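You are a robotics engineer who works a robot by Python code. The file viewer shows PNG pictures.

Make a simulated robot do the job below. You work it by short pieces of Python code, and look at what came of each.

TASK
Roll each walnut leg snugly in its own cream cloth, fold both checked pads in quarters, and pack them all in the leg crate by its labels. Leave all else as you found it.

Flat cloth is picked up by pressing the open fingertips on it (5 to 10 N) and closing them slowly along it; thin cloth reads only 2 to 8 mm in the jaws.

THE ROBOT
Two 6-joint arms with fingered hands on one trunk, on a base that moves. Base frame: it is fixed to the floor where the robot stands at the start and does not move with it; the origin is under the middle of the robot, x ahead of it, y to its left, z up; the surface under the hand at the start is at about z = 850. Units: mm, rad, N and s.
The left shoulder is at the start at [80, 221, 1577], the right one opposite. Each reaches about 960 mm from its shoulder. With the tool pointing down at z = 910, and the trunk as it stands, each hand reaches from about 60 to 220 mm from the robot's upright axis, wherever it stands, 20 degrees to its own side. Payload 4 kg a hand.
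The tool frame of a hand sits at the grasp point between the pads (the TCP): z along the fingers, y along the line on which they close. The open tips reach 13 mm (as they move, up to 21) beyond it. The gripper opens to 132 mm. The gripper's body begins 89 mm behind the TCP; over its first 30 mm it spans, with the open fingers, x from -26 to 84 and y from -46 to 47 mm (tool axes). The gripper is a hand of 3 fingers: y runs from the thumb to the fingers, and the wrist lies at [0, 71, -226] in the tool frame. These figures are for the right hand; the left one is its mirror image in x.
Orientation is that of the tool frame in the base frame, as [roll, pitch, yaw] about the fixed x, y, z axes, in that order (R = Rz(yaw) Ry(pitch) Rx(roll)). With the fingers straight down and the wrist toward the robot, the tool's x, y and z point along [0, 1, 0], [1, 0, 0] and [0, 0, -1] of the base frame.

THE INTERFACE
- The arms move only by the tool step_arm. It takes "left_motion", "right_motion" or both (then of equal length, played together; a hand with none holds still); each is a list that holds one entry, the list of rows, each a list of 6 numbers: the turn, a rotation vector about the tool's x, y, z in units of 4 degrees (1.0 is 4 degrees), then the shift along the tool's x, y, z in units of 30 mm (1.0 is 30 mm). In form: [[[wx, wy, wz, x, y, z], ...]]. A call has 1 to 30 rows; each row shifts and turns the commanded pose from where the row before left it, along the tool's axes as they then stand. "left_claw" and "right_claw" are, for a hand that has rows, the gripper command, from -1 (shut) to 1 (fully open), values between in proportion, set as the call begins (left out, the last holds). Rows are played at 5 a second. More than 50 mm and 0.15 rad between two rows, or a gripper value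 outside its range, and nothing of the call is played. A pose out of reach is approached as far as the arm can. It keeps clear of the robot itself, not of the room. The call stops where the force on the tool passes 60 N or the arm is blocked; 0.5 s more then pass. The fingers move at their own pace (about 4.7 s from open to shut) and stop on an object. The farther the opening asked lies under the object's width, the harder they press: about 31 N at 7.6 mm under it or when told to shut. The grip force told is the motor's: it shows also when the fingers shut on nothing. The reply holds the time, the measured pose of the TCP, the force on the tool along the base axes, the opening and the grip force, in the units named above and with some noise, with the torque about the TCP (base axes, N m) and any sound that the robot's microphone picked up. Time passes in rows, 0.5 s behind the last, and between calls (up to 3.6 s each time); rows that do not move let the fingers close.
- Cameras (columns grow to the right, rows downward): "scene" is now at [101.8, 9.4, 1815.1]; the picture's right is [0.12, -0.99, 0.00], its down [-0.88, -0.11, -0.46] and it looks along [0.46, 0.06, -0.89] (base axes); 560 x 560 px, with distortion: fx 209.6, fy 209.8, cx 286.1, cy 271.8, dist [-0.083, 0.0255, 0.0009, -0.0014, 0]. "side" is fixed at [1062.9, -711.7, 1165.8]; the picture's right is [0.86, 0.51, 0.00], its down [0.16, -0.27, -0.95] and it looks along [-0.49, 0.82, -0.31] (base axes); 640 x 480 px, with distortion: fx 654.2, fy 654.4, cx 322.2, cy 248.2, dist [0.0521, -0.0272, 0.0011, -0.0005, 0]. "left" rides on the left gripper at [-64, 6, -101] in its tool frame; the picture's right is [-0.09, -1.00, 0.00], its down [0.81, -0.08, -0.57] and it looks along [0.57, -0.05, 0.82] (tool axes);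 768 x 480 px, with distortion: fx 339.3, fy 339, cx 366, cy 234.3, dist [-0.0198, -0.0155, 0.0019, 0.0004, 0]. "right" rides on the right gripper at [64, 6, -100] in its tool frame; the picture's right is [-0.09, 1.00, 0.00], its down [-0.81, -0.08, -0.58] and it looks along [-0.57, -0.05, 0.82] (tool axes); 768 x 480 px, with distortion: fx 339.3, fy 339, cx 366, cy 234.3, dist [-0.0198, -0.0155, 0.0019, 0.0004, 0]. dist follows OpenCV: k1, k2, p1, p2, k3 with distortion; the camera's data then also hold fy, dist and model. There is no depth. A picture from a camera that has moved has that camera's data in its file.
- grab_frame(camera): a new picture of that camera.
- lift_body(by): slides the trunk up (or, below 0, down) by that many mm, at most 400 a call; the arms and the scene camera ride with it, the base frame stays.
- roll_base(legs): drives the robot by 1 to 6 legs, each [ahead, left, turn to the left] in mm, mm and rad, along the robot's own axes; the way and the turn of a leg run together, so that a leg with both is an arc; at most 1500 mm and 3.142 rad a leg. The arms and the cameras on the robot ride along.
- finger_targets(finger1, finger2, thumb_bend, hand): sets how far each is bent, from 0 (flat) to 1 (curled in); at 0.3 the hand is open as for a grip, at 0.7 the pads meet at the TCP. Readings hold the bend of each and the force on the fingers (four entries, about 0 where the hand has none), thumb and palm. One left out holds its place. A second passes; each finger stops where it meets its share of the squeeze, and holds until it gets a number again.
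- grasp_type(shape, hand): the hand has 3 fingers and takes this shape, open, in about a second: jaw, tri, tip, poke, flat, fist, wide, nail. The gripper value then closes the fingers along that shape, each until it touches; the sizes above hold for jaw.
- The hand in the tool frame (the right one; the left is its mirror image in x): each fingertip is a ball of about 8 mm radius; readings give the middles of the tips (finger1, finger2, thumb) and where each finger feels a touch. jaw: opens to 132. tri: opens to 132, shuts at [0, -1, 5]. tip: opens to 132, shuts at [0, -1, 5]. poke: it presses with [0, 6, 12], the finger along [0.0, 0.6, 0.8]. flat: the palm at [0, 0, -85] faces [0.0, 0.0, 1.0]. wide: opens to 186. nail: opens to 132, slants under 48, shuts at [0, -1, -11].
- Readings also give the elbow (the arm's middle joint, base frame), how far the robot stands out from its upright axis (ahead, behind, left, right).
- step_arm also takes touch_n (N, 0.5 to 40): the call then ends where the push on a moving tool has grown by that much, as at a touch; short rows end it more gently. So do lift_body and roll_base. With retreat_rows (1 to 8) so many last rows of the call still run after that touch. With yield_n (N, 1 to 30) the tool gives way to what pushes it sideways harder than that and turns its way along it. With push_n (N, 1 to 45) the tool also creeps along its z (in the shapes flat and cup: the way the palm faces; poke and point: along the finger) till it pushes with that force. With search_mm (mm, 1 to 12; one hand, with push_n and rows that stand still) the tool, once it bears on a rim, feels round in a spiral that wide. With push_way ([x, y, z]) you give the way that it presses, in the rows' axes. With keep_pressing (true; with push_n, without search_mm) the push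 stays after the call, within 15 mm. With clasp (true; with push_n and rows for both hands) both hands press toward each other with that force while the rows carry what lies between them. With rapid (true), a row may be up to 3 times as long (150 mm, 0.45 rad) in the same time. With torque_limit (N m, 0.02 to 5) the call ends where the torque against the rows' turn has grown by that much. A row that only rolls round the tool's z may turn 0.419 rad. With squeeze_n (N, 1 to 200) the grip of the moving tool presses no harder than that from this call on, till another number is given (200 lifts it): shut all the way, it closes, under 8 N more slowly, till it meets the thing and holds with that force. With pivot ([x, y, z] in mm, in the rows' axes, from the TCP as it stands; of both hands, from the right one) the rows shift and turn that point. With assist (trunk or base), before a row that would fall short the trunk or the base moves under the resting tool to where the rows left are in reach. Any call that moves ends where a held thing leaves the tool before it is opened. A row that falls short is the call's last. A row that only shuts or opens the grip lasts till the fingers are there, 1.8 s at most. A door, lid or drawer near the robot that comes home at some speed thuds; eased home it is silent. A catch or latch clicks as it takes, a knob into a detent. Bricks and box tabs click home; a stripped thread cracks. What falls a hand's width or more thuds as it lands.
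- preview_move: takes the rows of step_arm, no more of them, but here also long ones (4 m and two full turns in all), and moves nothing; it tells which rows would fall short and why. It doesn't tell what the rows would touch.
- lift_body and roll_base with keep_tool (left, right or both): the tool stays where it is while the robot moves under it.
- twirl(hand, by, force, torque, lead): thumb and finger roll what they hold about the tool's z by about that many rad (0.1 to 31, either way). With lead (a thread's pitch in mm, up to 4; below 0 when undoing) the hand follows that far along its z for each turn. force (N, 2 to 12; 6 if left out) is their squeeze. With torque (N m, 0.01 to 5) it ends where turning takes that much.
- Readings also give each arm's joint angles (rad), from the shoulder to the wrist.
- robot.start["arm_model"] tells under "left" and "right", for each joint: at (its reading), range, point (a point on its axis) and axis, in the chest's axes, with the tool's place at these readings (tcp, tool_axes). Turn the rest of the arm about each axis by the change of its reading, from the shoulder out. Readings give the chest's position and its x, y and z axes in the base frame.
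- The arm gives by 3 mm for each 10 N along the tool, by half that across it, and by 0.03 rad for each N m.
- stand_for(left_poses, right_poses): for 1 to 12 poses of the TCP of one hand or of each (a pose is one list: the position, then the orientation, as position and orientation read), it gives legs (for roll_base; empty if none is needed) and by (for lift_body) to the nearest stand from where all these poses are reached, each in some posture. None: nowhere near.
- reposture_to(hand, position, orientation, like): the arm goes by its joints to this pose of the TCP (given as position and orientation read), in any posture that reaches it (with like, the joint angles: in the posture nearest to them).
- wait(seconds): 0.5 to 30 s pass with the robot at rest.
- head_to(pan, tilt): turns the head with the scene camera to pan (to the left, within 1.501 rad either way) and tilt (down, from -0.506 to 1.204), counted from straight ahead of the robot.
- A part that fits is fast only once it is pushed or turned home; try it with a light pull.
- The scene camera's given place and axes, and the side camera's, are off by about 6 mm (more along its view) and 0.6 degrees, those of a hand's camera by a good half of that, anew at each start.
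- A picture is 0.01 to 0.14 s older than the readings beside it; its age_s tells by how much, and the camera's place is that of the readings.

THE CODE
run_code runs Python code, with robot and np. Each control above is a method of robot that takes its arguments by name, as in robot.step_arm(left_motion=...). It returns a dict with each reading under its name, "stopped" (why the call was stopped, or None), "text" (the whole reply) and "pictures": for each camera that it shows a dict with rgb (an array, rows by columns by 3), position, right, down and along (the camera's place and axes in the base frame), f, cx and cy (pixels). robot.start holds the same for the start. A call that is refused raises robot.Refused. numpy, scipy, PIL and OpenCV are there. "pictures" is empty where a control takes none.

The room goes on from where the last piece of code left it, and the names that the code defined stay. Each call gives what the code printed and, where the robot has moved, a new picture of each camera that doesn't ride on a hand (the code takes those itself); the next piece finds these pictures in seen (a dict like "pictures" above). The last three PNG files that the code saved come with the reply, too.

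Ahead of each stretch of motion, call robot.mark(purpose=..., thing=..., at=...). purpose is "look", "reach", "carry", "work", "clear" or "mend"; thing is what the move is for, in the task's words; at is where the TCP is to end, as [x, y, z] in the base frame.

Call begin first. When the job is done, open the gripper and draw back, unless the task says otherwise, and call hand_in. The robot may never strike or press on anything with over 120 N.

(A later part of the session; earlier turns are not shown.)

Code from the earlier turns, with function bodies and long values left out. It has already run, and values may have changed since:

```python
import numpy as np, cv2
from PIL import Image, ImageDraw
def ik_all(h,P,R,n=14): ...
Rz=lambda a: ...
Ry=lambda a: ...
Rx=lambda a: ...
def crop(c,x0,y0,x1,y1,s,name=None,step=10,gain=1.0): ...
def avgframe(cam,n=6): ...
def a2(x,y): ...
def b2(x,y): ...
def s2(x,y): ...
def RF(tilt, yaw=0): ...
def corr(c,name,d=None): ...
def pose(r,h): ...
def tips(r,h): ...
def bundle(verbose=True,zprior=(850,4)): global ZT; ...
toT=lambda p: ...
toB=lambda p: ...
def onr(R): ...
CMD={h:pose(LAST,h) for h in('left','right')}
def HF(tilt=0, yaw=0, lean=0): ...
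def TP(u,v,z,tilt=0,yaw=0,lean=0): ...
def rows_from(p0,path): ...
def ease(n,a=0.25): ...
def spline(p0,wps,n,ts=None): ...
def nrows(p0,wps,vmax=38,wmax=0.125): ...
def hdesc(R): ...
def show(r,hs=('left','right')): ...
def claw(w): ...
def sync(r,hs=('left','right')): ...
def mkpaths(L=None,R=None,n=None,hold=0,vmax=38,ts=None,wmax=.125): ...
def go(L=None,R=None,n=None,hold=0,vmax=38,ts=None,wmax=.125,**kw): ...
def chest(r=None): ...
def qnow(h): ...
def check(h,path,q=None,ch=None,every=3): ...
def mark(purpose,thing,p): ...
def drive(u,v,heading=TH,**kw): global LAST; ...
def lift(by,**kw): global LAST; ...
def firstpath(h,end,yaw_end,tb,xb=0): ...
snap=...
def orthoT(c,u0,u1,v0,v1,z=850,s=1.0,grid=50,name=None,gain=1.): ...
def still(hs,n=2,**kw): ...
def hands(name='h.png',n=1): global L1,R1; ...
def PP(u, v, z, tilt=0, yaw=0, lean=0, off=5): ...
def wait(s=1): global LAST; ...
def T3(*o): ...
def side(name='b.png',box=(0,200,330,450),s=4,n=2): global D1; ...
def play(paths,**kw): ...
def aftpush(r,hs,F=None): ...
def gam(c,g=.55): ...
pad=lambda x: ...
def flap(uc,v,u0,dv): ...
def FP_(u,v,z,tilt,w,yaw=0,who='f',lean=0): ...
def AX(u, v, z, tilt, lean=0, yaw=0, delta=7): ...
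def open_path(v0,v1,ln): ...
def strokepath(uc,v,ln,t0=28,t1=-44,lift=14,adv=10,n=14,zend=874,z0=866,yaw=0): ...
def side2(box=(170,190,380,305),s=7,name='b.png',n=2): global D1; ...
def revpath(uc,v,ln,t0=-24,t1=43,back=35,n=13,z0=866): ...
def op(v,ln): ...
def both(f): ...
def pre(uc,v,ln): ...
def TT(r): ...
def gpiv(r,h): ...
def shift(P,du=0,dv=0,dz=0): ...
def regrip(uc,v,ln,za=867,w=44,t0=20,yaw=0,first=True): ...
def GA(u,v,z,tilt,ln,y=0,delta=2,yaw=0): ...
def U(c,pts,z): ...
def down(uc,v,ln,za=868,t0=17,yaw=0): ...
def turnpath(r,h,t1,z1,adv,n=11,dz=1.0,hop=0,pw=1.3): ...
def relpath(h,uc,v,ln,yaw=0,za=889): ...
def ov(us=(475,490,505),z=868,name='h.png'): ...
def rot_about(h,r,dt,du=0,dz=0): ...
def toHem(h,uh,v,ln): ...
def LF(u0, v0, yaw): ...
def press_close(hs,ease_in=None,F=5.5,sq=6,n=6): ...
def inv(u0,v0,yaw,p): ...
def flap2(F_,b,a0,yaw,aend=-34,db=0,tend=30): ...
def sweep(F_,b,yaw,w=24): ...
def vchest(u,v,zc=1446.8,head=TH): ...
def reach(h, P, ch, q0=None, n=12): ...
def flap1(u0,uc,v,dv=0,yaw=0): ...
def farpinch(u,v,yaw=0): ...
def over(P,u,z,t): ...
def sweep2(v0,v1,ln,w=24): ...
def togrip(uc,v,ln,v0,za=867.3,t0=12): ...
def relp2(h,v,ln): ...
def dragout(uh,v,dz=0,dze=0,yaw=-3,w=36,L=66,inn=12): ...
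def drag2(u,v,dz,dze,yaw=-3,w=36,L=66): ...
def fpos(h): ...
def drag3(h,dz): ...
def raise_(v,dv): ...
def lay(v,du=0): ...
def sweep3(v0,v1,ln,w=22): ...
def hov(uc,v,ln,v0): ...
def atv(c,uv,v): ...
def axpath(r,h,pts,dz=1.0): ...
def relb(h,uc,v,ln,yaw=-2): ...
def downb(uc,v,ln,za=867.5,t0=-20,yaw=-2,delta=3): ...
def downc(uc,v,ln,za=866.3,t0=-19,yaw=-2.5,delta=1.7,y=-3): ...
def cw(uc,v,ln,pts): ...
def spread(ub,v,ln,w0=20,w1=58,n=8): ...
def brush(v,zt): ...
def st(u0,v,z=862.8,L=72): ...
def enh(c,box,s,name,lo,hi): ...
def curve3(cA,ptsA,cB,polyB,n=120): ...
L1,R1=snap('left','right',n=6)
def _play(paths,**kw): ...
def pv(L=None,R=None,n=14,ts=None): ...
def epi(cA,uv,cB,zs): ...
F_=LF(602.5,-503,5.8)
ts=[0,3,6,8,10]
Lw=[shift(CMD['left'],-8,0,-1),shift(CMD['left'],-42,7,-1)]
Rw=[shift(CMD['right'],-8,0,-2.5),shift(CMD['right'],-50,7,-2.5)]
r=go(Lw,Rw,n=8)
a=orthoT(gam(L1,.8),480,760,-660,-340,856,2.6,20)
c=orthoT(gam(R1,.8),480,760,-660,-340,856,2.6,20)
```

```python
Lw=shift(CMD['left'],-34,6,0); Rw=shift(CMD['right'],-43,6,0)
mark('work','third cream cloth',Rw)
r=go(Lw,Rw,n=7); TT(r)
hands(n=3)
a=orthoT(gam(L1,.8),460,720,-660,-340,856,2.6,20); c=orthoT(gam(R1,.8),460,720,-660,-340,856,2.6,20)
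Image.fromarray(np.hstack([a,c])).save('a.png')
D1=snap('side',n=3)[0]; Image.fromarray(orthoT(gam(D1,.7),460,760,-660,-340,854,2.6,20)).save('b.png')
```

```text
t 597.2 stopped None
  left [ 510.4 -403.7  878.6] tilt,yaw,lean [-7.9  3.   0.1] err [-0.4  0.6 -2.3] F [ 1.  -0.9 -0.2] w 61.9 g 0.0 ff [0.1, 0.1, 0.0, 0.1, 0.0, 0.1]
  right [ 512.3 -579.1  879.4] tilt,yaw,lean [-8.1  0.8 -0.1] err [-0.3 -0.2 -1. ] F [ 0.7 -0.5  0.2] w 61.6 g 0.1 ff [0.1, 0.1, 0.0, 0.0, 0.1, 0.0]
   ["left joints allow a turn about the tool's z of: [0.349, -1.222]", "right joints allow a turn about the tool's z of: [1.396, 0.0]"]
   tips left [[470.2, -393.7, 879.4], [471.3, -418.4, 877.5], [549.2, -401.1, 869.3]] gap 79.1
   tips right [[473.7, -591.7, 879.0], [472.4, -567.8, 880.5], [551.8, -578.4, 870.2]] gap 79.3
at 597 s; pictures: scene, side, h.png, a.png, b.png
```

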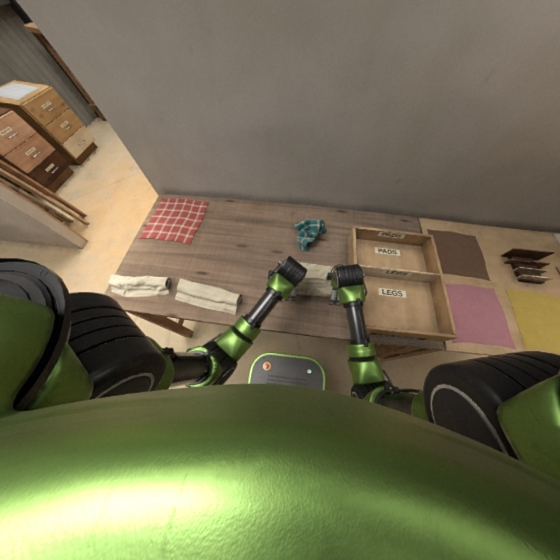

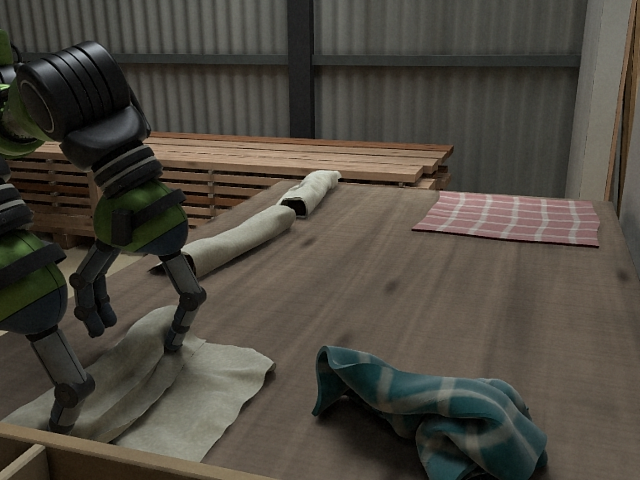

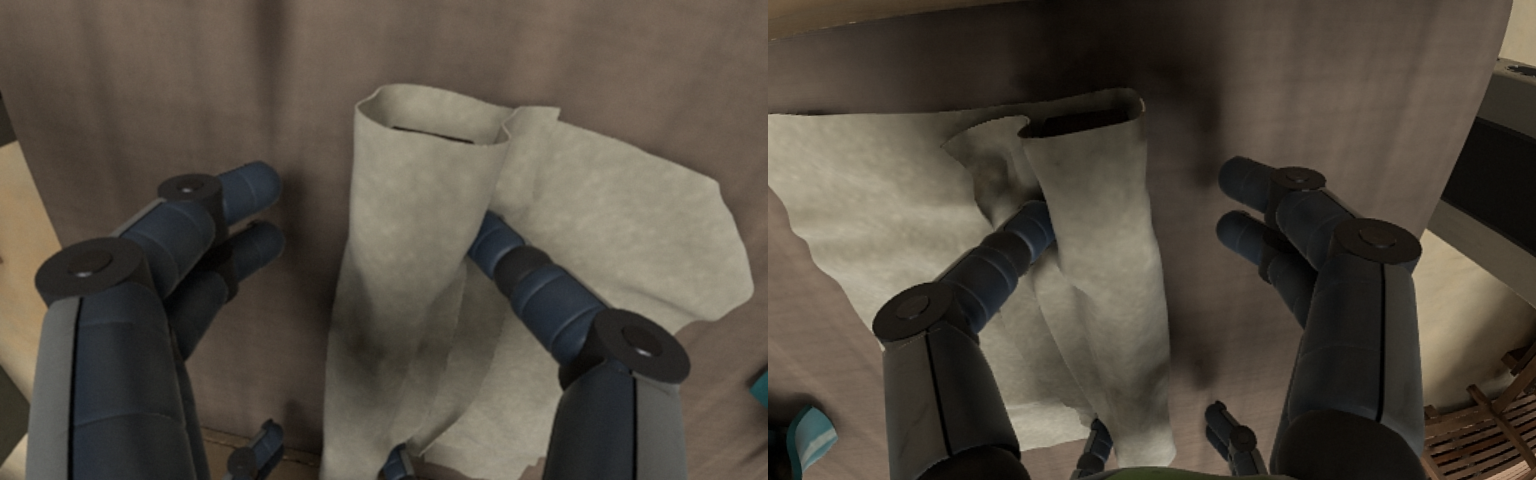

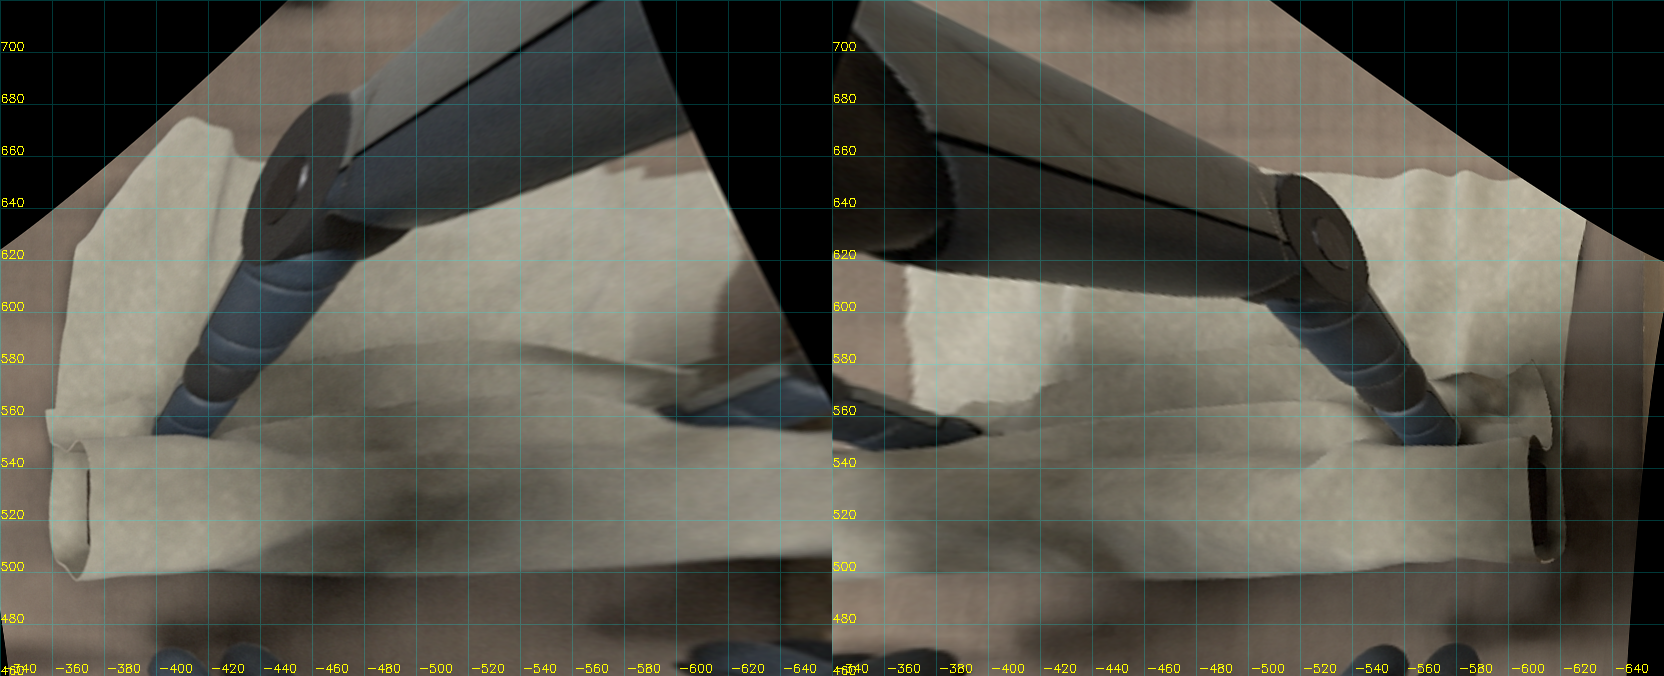

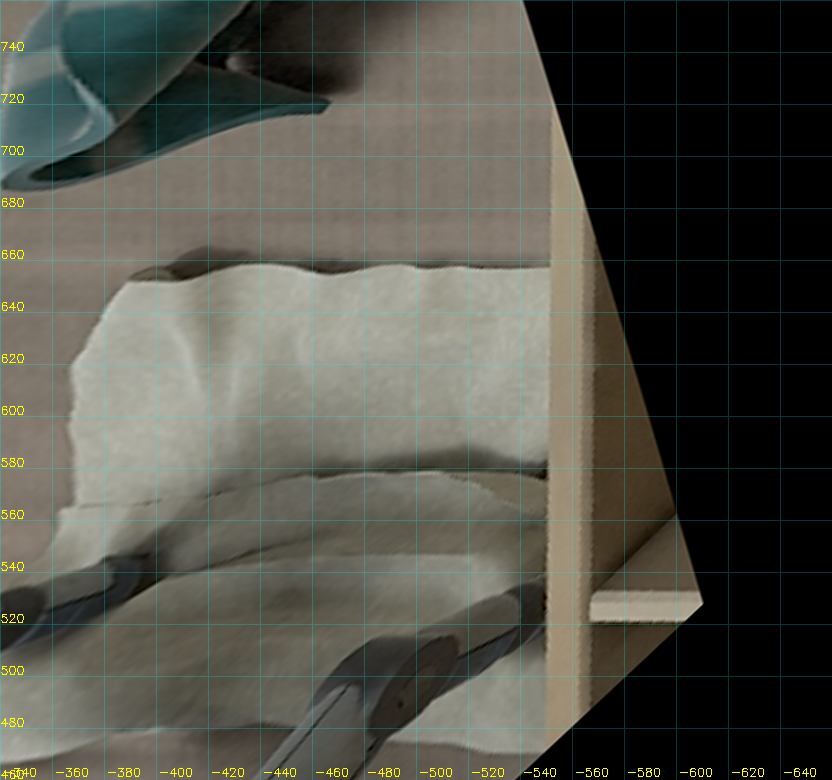

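```python
Lw=[shift(CMD['left'],8,0,8),shift(CMD['left'],22,-3,34),TP(590,-418,918,-2,1),TP(623,-424,890,0,0)]
Rw=[shift(CMD['right'],8,0,8),shift(CMD['right'],22,0,34),TP(588,-578,918,-2,0),TP(618,-578,890,0,-1)]
pv(Lw,Rw,12)
mark('reach','third cream cloth',Lw[-1])
r=go(Lw,Rw,n=12,lw=36,rw=36); TT(r)
hands(n=3)
a=orthoT(gam(L1,.8),480,720,-580,-340,854,3.2,20); c=orthoT(gam(R1,.8),480,720,-660,-420,854,3.2,20)
Image.fromarray(np.hstack([a,c])).save('a.png')
```

```text
['every row is in reach']
t 600.1 stopped None
  left [ 623.  -423.   888.1] tilt,yaw,lean [-0.3  0.   0.2] err [-0.   1.  -1.9] F [-0.  -0.9 -0.3] w 35.1 g 0.0 ff [0.0, 0.0, 0.1, 0.1, 0.1, 0.0]
  right [ 617.3 -578.   889.3] tilt,yaw,lean [-0.1 -0.8  0.1] err [-0.7 -0.  -0.7] F [0.7 0.  1.1] w 35.1 g 0.1 ff [0.1, 0.0, 0.1, 0.0, 0.0, 0.0]
   ["left joints allow a turn about the tool's z of: [0.175, -1.571]", "right joints allow a turn about the tool's z of: [1.745, 0.0]"]
   tips left [[595.8, -411.3, 883.4], [596.5, -434.6, 882.5], [650.0, -423.0, 883.6]] gap 53.9
   tips right [[590.9, -589.6, 883.8], [591.9, -564.8, 883.1], [643.4, -578.0, 884.6]] gap 52.0
at 600 s; pictures: scene, side, h.png, a.png
```

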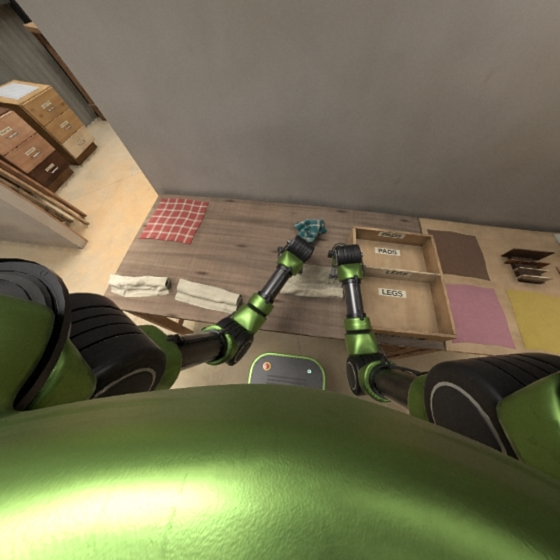

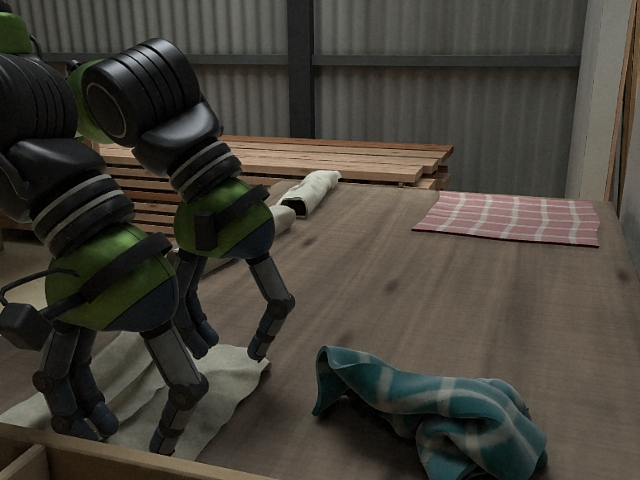

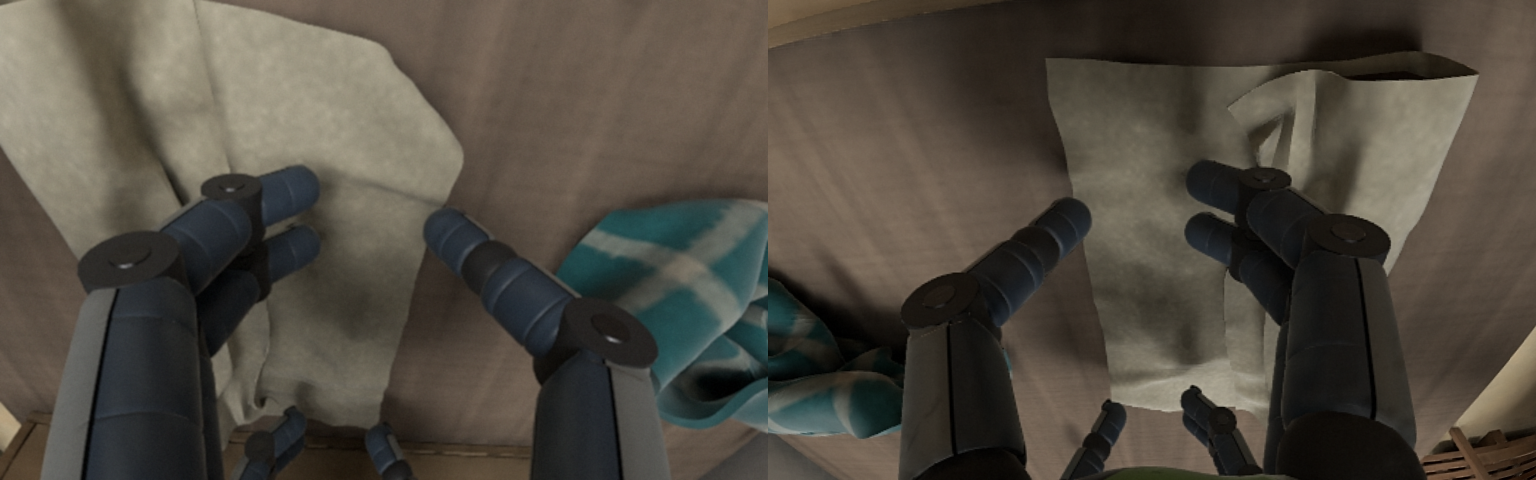

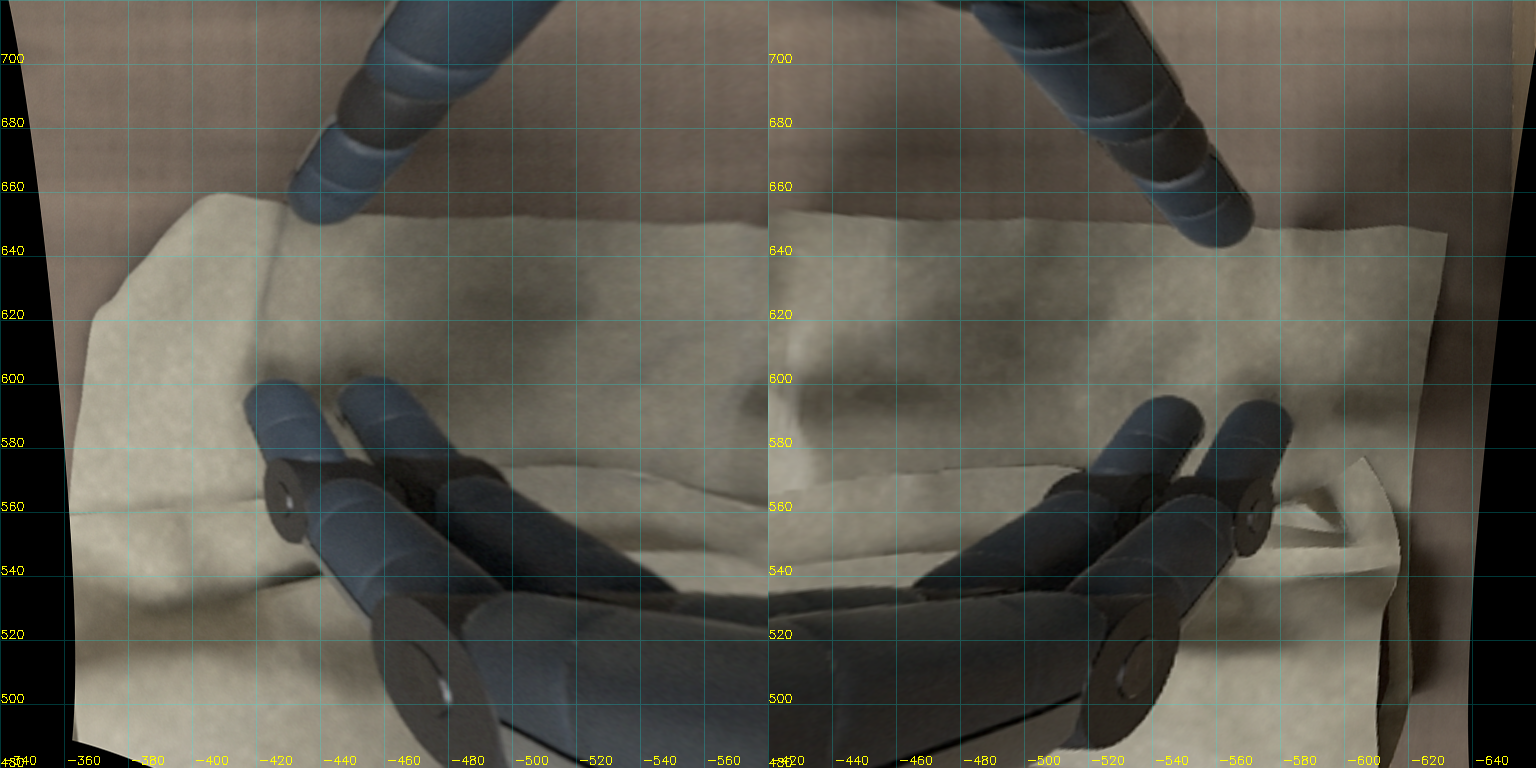

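```python
Lp=TP(621.5,-425,866.5,0,0); Rp=TP(617,-583,866,0,-1)
mark('reach','third cream cloth',Lp)
r=go(Lp,Rp,n=4)
r=press_close(['left','right'],{'left':(0,-3),'right':(0,3)})
hands(n=3); side2((0,280,300,470),4,'b.png')
```

```text
t 601.5 stopped None
  left [ 621.3 -424.5  865.2] tilt,yaw,lean [-0.2  0.   0.1] err [-0.2  0.5 -1.3] F [-0.1 -0.4  1.7] w 35.4 g 0.0 ff [0.1, 0.1, 0.0, 0.0, 0.0, 0.0]
  right [ 615.9 -583.   865.6] tilt,yaw,lean [-0.1 -0.8  0.1] err [-1.1 -0.  -0.4] F [ 0.2 -0.   1.7] w 35.1 g 0.2 ff [0.0, 0.0, 0.0, 0.0, 0.1, 0.0]
   ["left joints allow a turn about the tool's z of: [0.349, -1.745]", "right joints allow a turn about the tool's z of: [1.745, 0.0]"]
t 602.8 stopped None
  left [ 621.  -424.4  864.8] tilt,yaw,lean [-0.2  0.   0.1] err [-0.5  0.6 -1.7] F [-0.7 -1.1  5.7] w 36.4 g 0.1 ff [0.0, 0.0, 0.0, 0.1, 0.0, 0.1]
  right [ 615.4 -583.4  864.7] tilt,yaw,lean [-0.1 -0.8  0.1] err [-1.6 -0.4 -1.3] F [-0.8 -0.1  6.3] w 38.2 g 4.0 ff [0.0, 0.0, 0.0, 0.0, 0.0, 0.1]
   ['left_mean force: [-0.42, -1.31, 4.59]', 'right_mean force: [-0.11, 0.11, 4.41]', "left joints allow a turn about the tool's z of: [0.349, -1.745]", "right joints allow a turn about the tool's z of: [1.92, 0.0]"]
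t 606.5 stopped None
  left [ 621.1 -426.9  865.7] tilt,yaw,lean [-0.1  0.   0.2] err [0.1 0.5 2.5] F [0.2 1.1 5.9] w 0.0 g 6.8 ff [0.1, 0.0, 0.0, 0.0, 0.0, 0.0]
  right [ 616.3 -580.5  863.1] tilt,yaw,lean [ 0.1 -0.8  0.1] err [ 0.9 -0.1  0. ] F [-0.4 -1.   7. ] w 8.6 g 6.4 ff [0.0, 0.0, 0.0, 0.1, 0.0, 0.1]
   ["left joints allow a turn about the tool's z of: [0.349, -1.745]", "right joints allow a turn about the tool's z of: [1.92, 0.0]"]
   tips left [[618.6, -415.5, 859.8], [617.2, -438.4, 859.9], [630.4, -426.2, 860.6]] gap 12.5
   tips right [[607.7, -592.4, 860.6], [608.8, -568.4, 860.8], [624.2, -580.0, 861.4]] gap 15.9
at 607 s; pictures: scene, side, h.png, b.png
```

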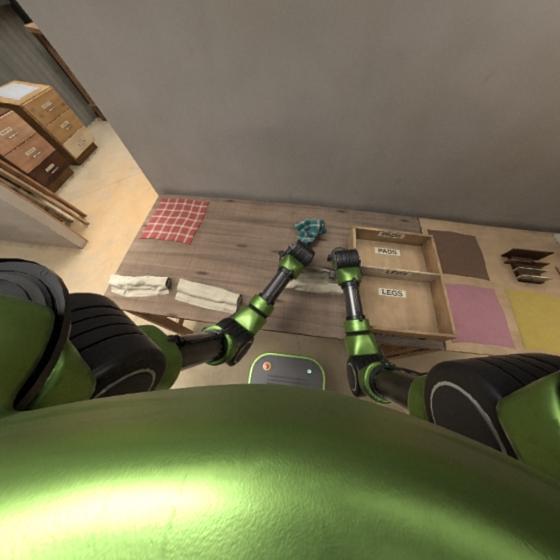

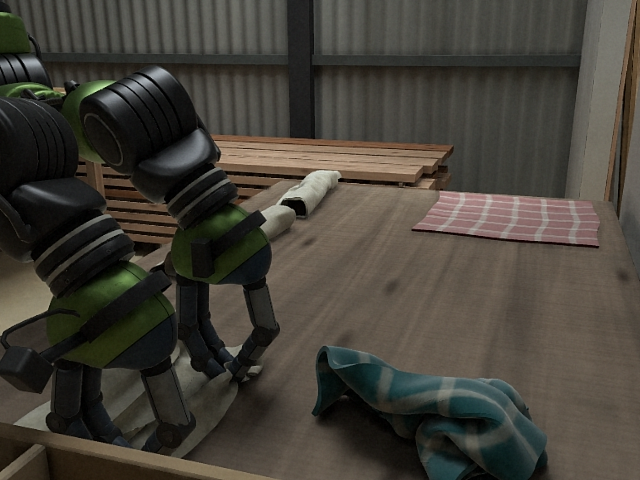

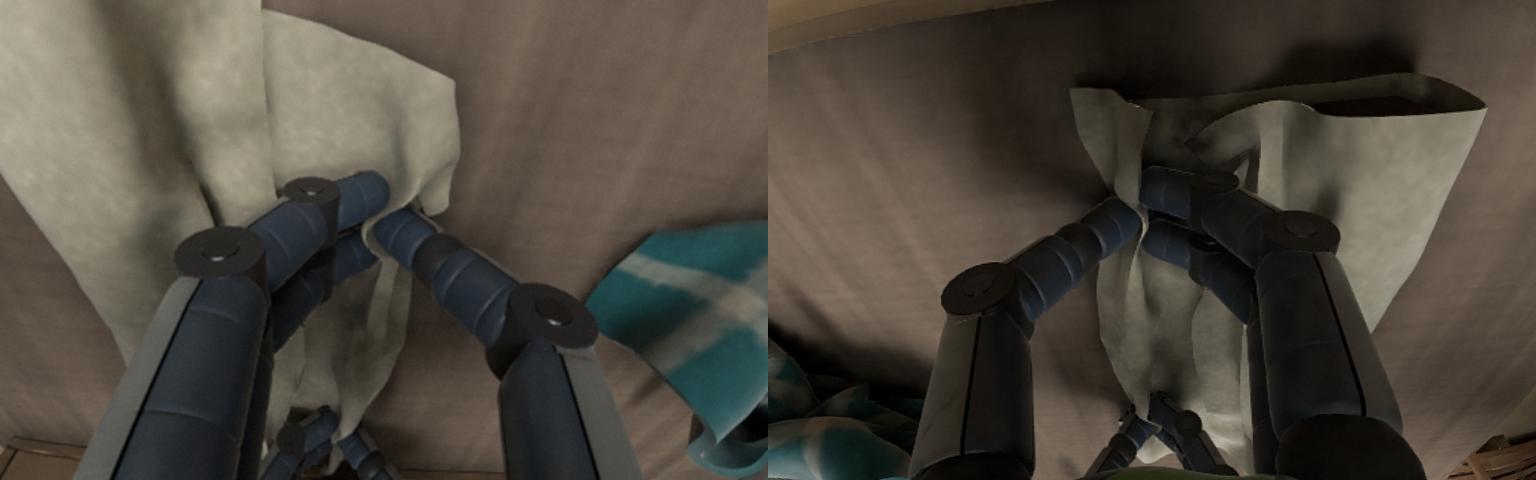

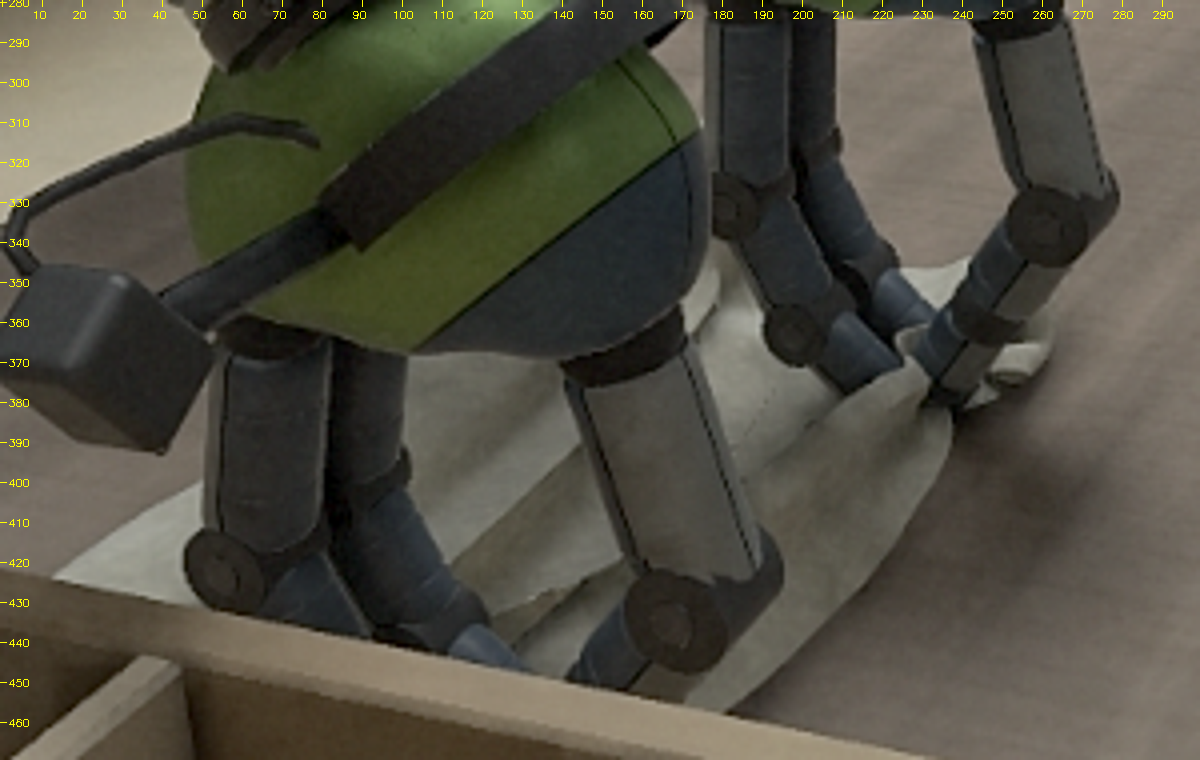

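```python
print(U(R1,[(545,108),(655,108)],882),U(R1,[(556,101),(628,92)],852))
F_=LF(546,-493,-0.5)
pl=[(77,864.5,0,66),(76,872,1,66),(63,896,4,67),(42,918,8,68),(25,927,10,69)]
pr=[(71,863,0,-87),(70,871,1,-87),(58,894,4,-87),(40,916,8,-88),(25,926,10,-88)]
Lw=[PP(*F_(a,b),z,t,0) for a,z,t,b in pl]; Rw=[PP(*F_(a,b),z,t,-1) for a,z,t,b in pr]
ts=[0,2,3.5,6,8.5,10.5]
pv(Lw,Rw,13,ts)
mark('work','third cream cloth',Lw[-1])
r=go(Lw,Rw,n=13,ts=ts); TT(r)
hands(n=3); side2((0,260,300,470),4,'b.png')
```

```text
[[566.9, -621.6, 882.0], [537.6, -619.2, 882.0]] [[549.1, -614.3, 852.0], [524.9, -615.2, 852.0]]
   ['every row is in reach']
t 609.6 stopped None
  left [ 570.7 -425.   931.2] tilt,yaw,lean [ 9.8  0.1 -0. ] err [-0.  -0.8 -0.7] F [-0.3 -0.1 -0.4] w 0.0 g 5.9 ff [0.1, 0.1, 0.0, 0.0, 0.1, 0.0]
  right [ 569.3 -580.7  930.5] tilt,yaw,lean [ 9.9 -0.8 -0. ] err [-0.1  0.5 -0.4] F [ 0.8 -0.7  0.4] w 4.4 g 6.5 ff [0.0, 0.0, 0.1, 0.0, 0.0, 0.0]
   ["left joints allow a turn about the tool's z of: [0.349, -1.396]", "right joints allow a turn about the tool's z of: [1.571, 0.0]"]
   tips left [[569.3, -413.6, 925.0], [567.9, -436.6, 924.8], [580.8, -424.3, 927.8]] gap 12.5
   tips right [[564.1, -592.8, 925.5], [563.3, -568.6, 925.3], [577.4, -580.2, 930.2]] gap 14.2
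at 610 s; pictures: scene, side, h.png, b.png
```

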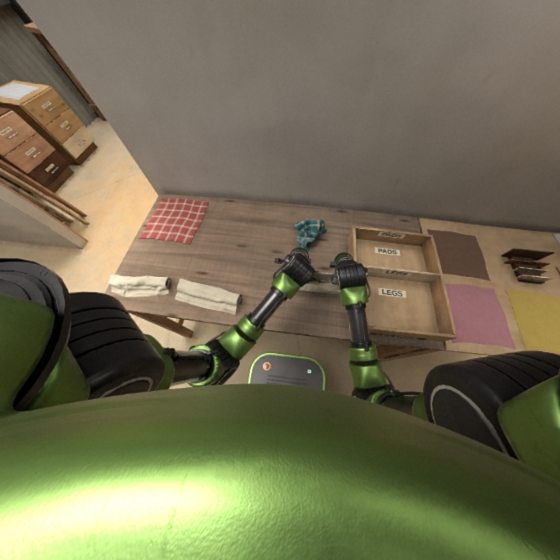

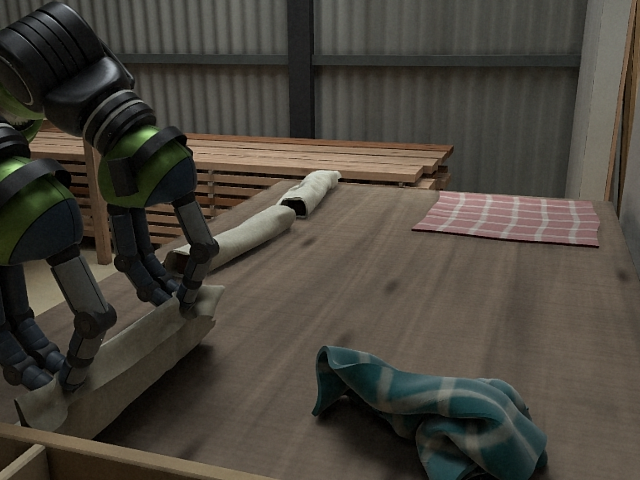

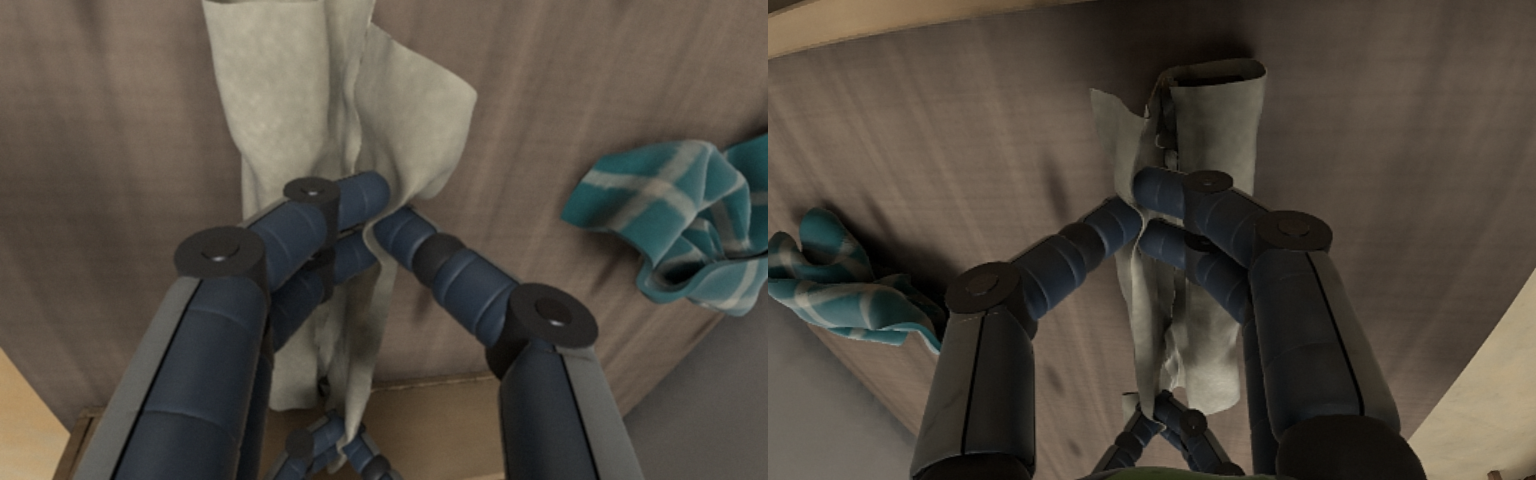

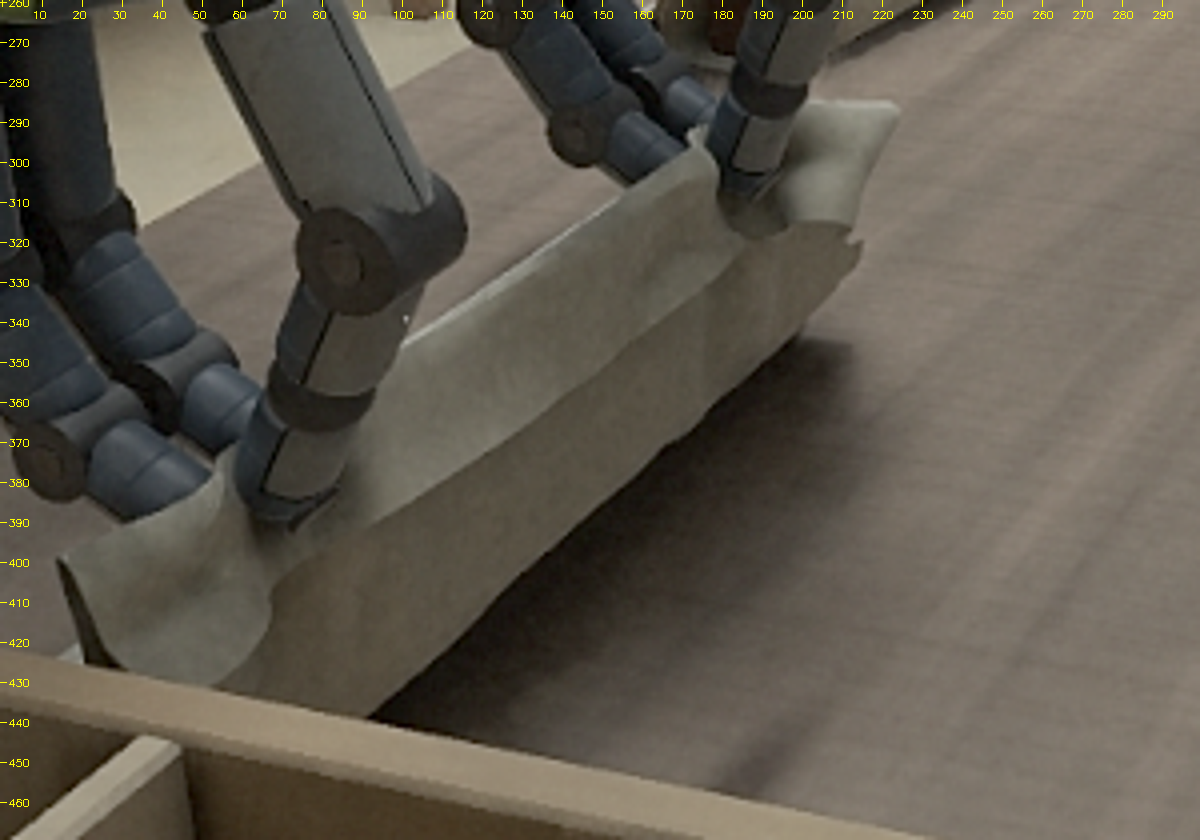

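```python
hands(n=6)
crop(gam(R1,.6),310,40,520,200,5,'a.png')
crop(gam(L1,.75),190,0,490,200,4,'b.png')
crop(gam(R1,.65),340,240,500,430,5,'c.png')
print(U(R1,[(404,83),(486,80)],882),U(R1,[(410,76),(472,73)],852),U(R1,[(498,72),(487,150)],878))
print(U(L1,[(207,5),(243,160)],878))
```

```text
[[559.0, -618.3, 882.0], [525.6, -617.2, 882.0]] [[558.7, -615.3, 852.0], [528.7, -614.6, 852.0]] [[520.6, -619.2, 878.0], [522.1, -585.4, 878.0]]
[[516.3, -365.3, 878.0], [523.2, -422.7, 878.0]]
at 610 s; pictures: a.png, b.png, c.png
```

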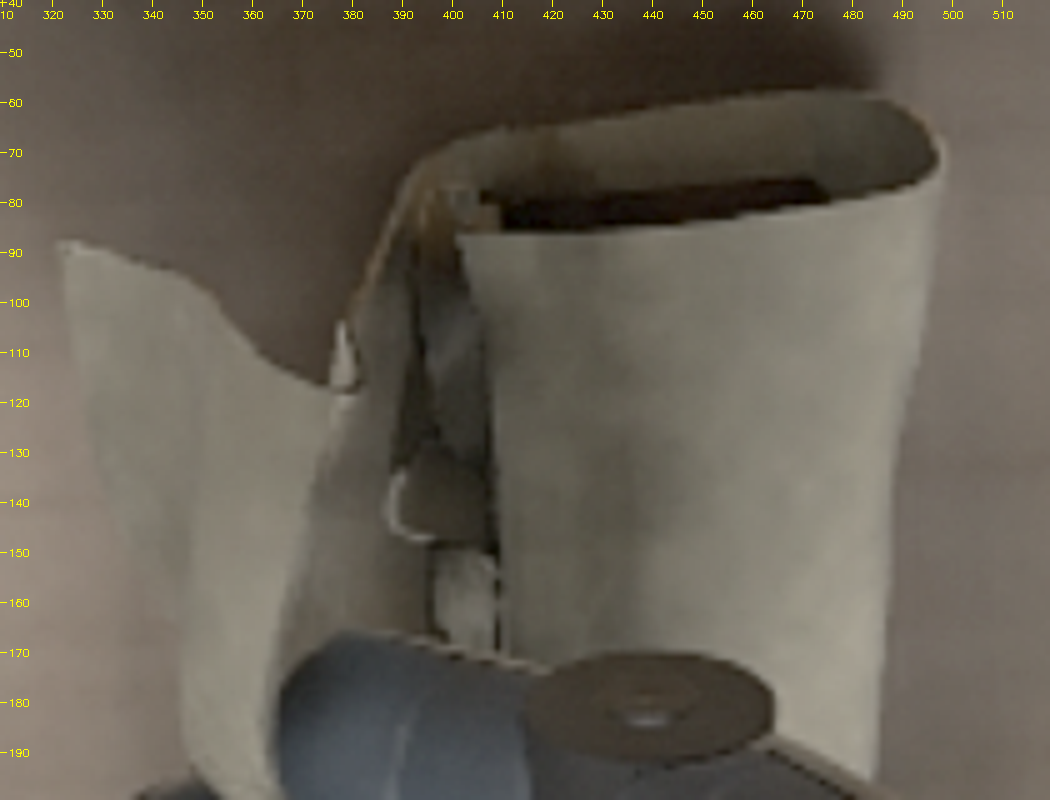

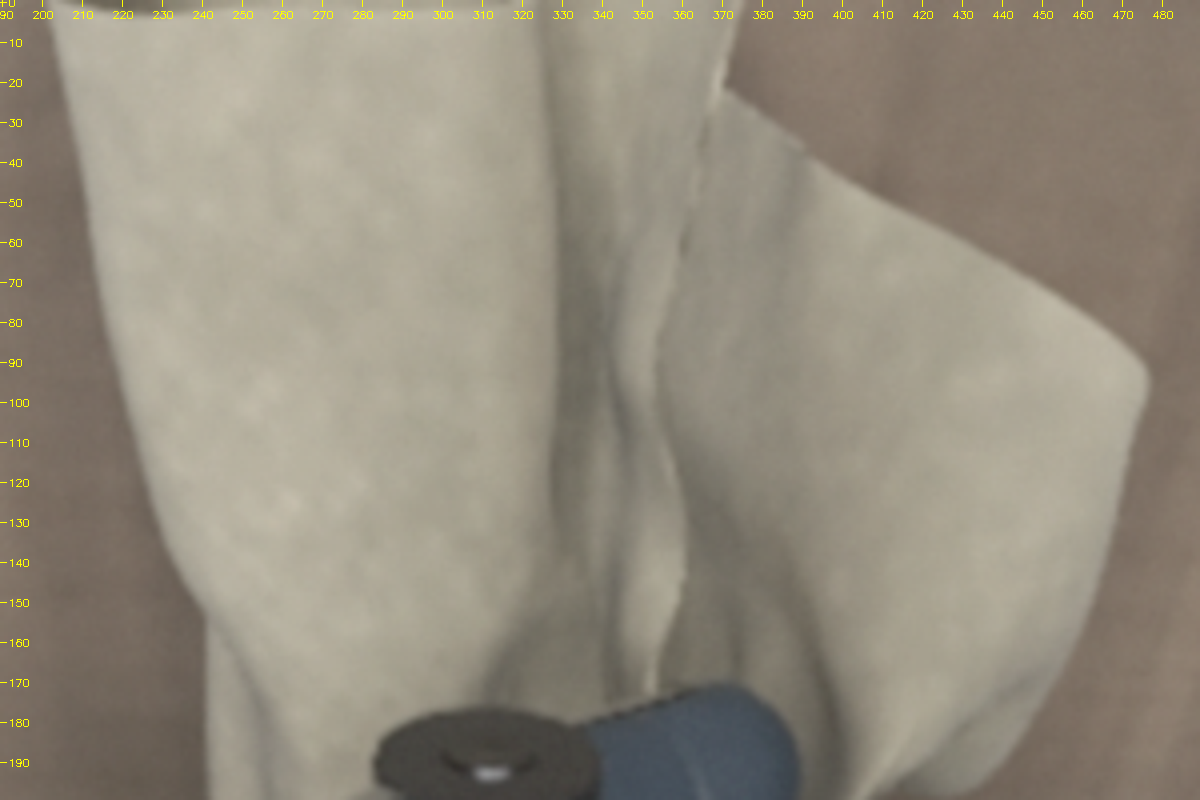

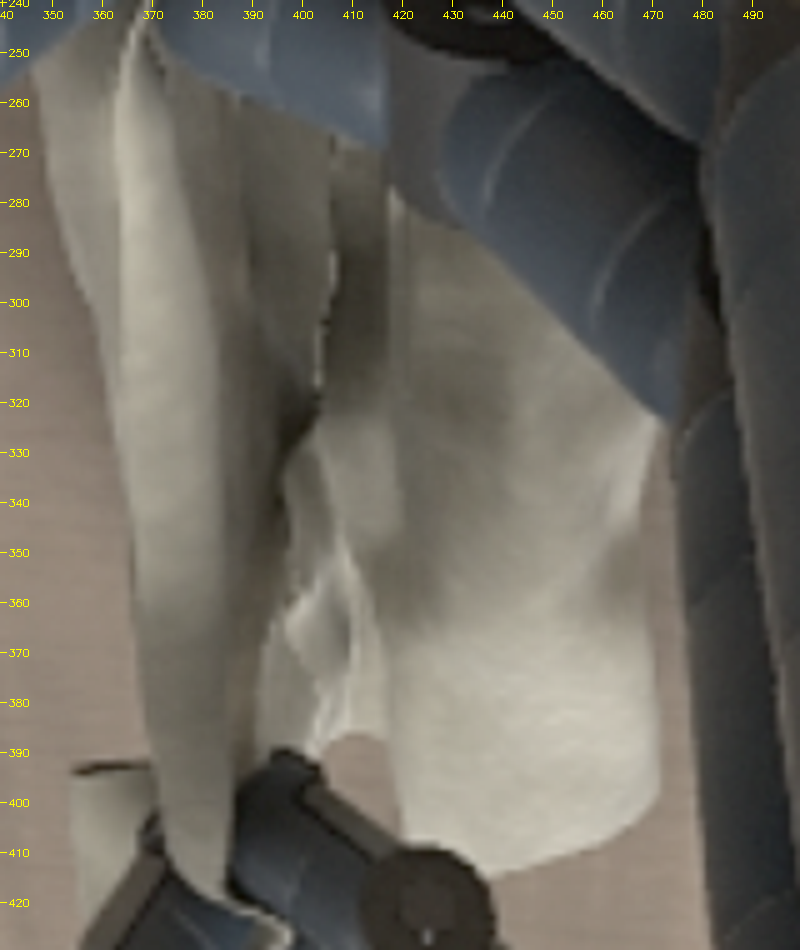

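```python
F_=LF(541,-493,1)
pl=[(12,924,15,70),(-8,914,22,71),(-22,904,29,72),(-31,897,34,72)]
pr=[(12,923,15,-88),(-8,913,22,-88),(-22,904,29,-89),(-31,897,34,-89)]
Lw=[PP(*F_(a,b),z,t,0) for a,z,t,b in pl]; Rw=[PP(*F_(a,b),z,t,-1) for a,z,t,b in pr]
pv(Lw,Rw,10)
mark('work','third cream cloth',Lw[-1])
r=go(Lw,Rw,n=10); TT(r)
hands(n=4); side2((0,260,300,470),4,'b.png')
```

```text
['every row is in reach']
t 612.0 stopped None
  left [ 505.9 -422.2  901.1] tilt,yaw,lean [33.8  0.   0.2] err [-0.  -0.7 -0. ] F [ 0.2 -0.5 -1.1] w 0.0 g 6.3 ff [0.0, 0.0, 0.2, 0.0, 0.0, 0.0]
  right [ 508.8 -581.8  900.6] tilt,yaw,lean [33.9 -0.8 -0.1] err [ 0.1  0.6 -0.5] F [ 0.5 -0.9  1.9] w 4.4 g 5.7 ff [0.1, 0.0, 0.0, 0.1, 0.0, 0.1]
   ["left joints allow a turn about the tool's z of: [0.698, -1.745]", "right joints allow a turn about the tool's z of: [5.585, -0.175]"]
   tips left [[507.2, -410.8, 894.9], [505.9, -433.7, 894.1], [516.5, -421.5, 902.0]] gap 12.5
   tips right [[506.1, -594.0, 894.0], [505.5, -569.8, 893.3], [516.3, -581.3, 903.6]] gap 14.2
at 612 s; pictures: scene, side, h.png, b.png
```

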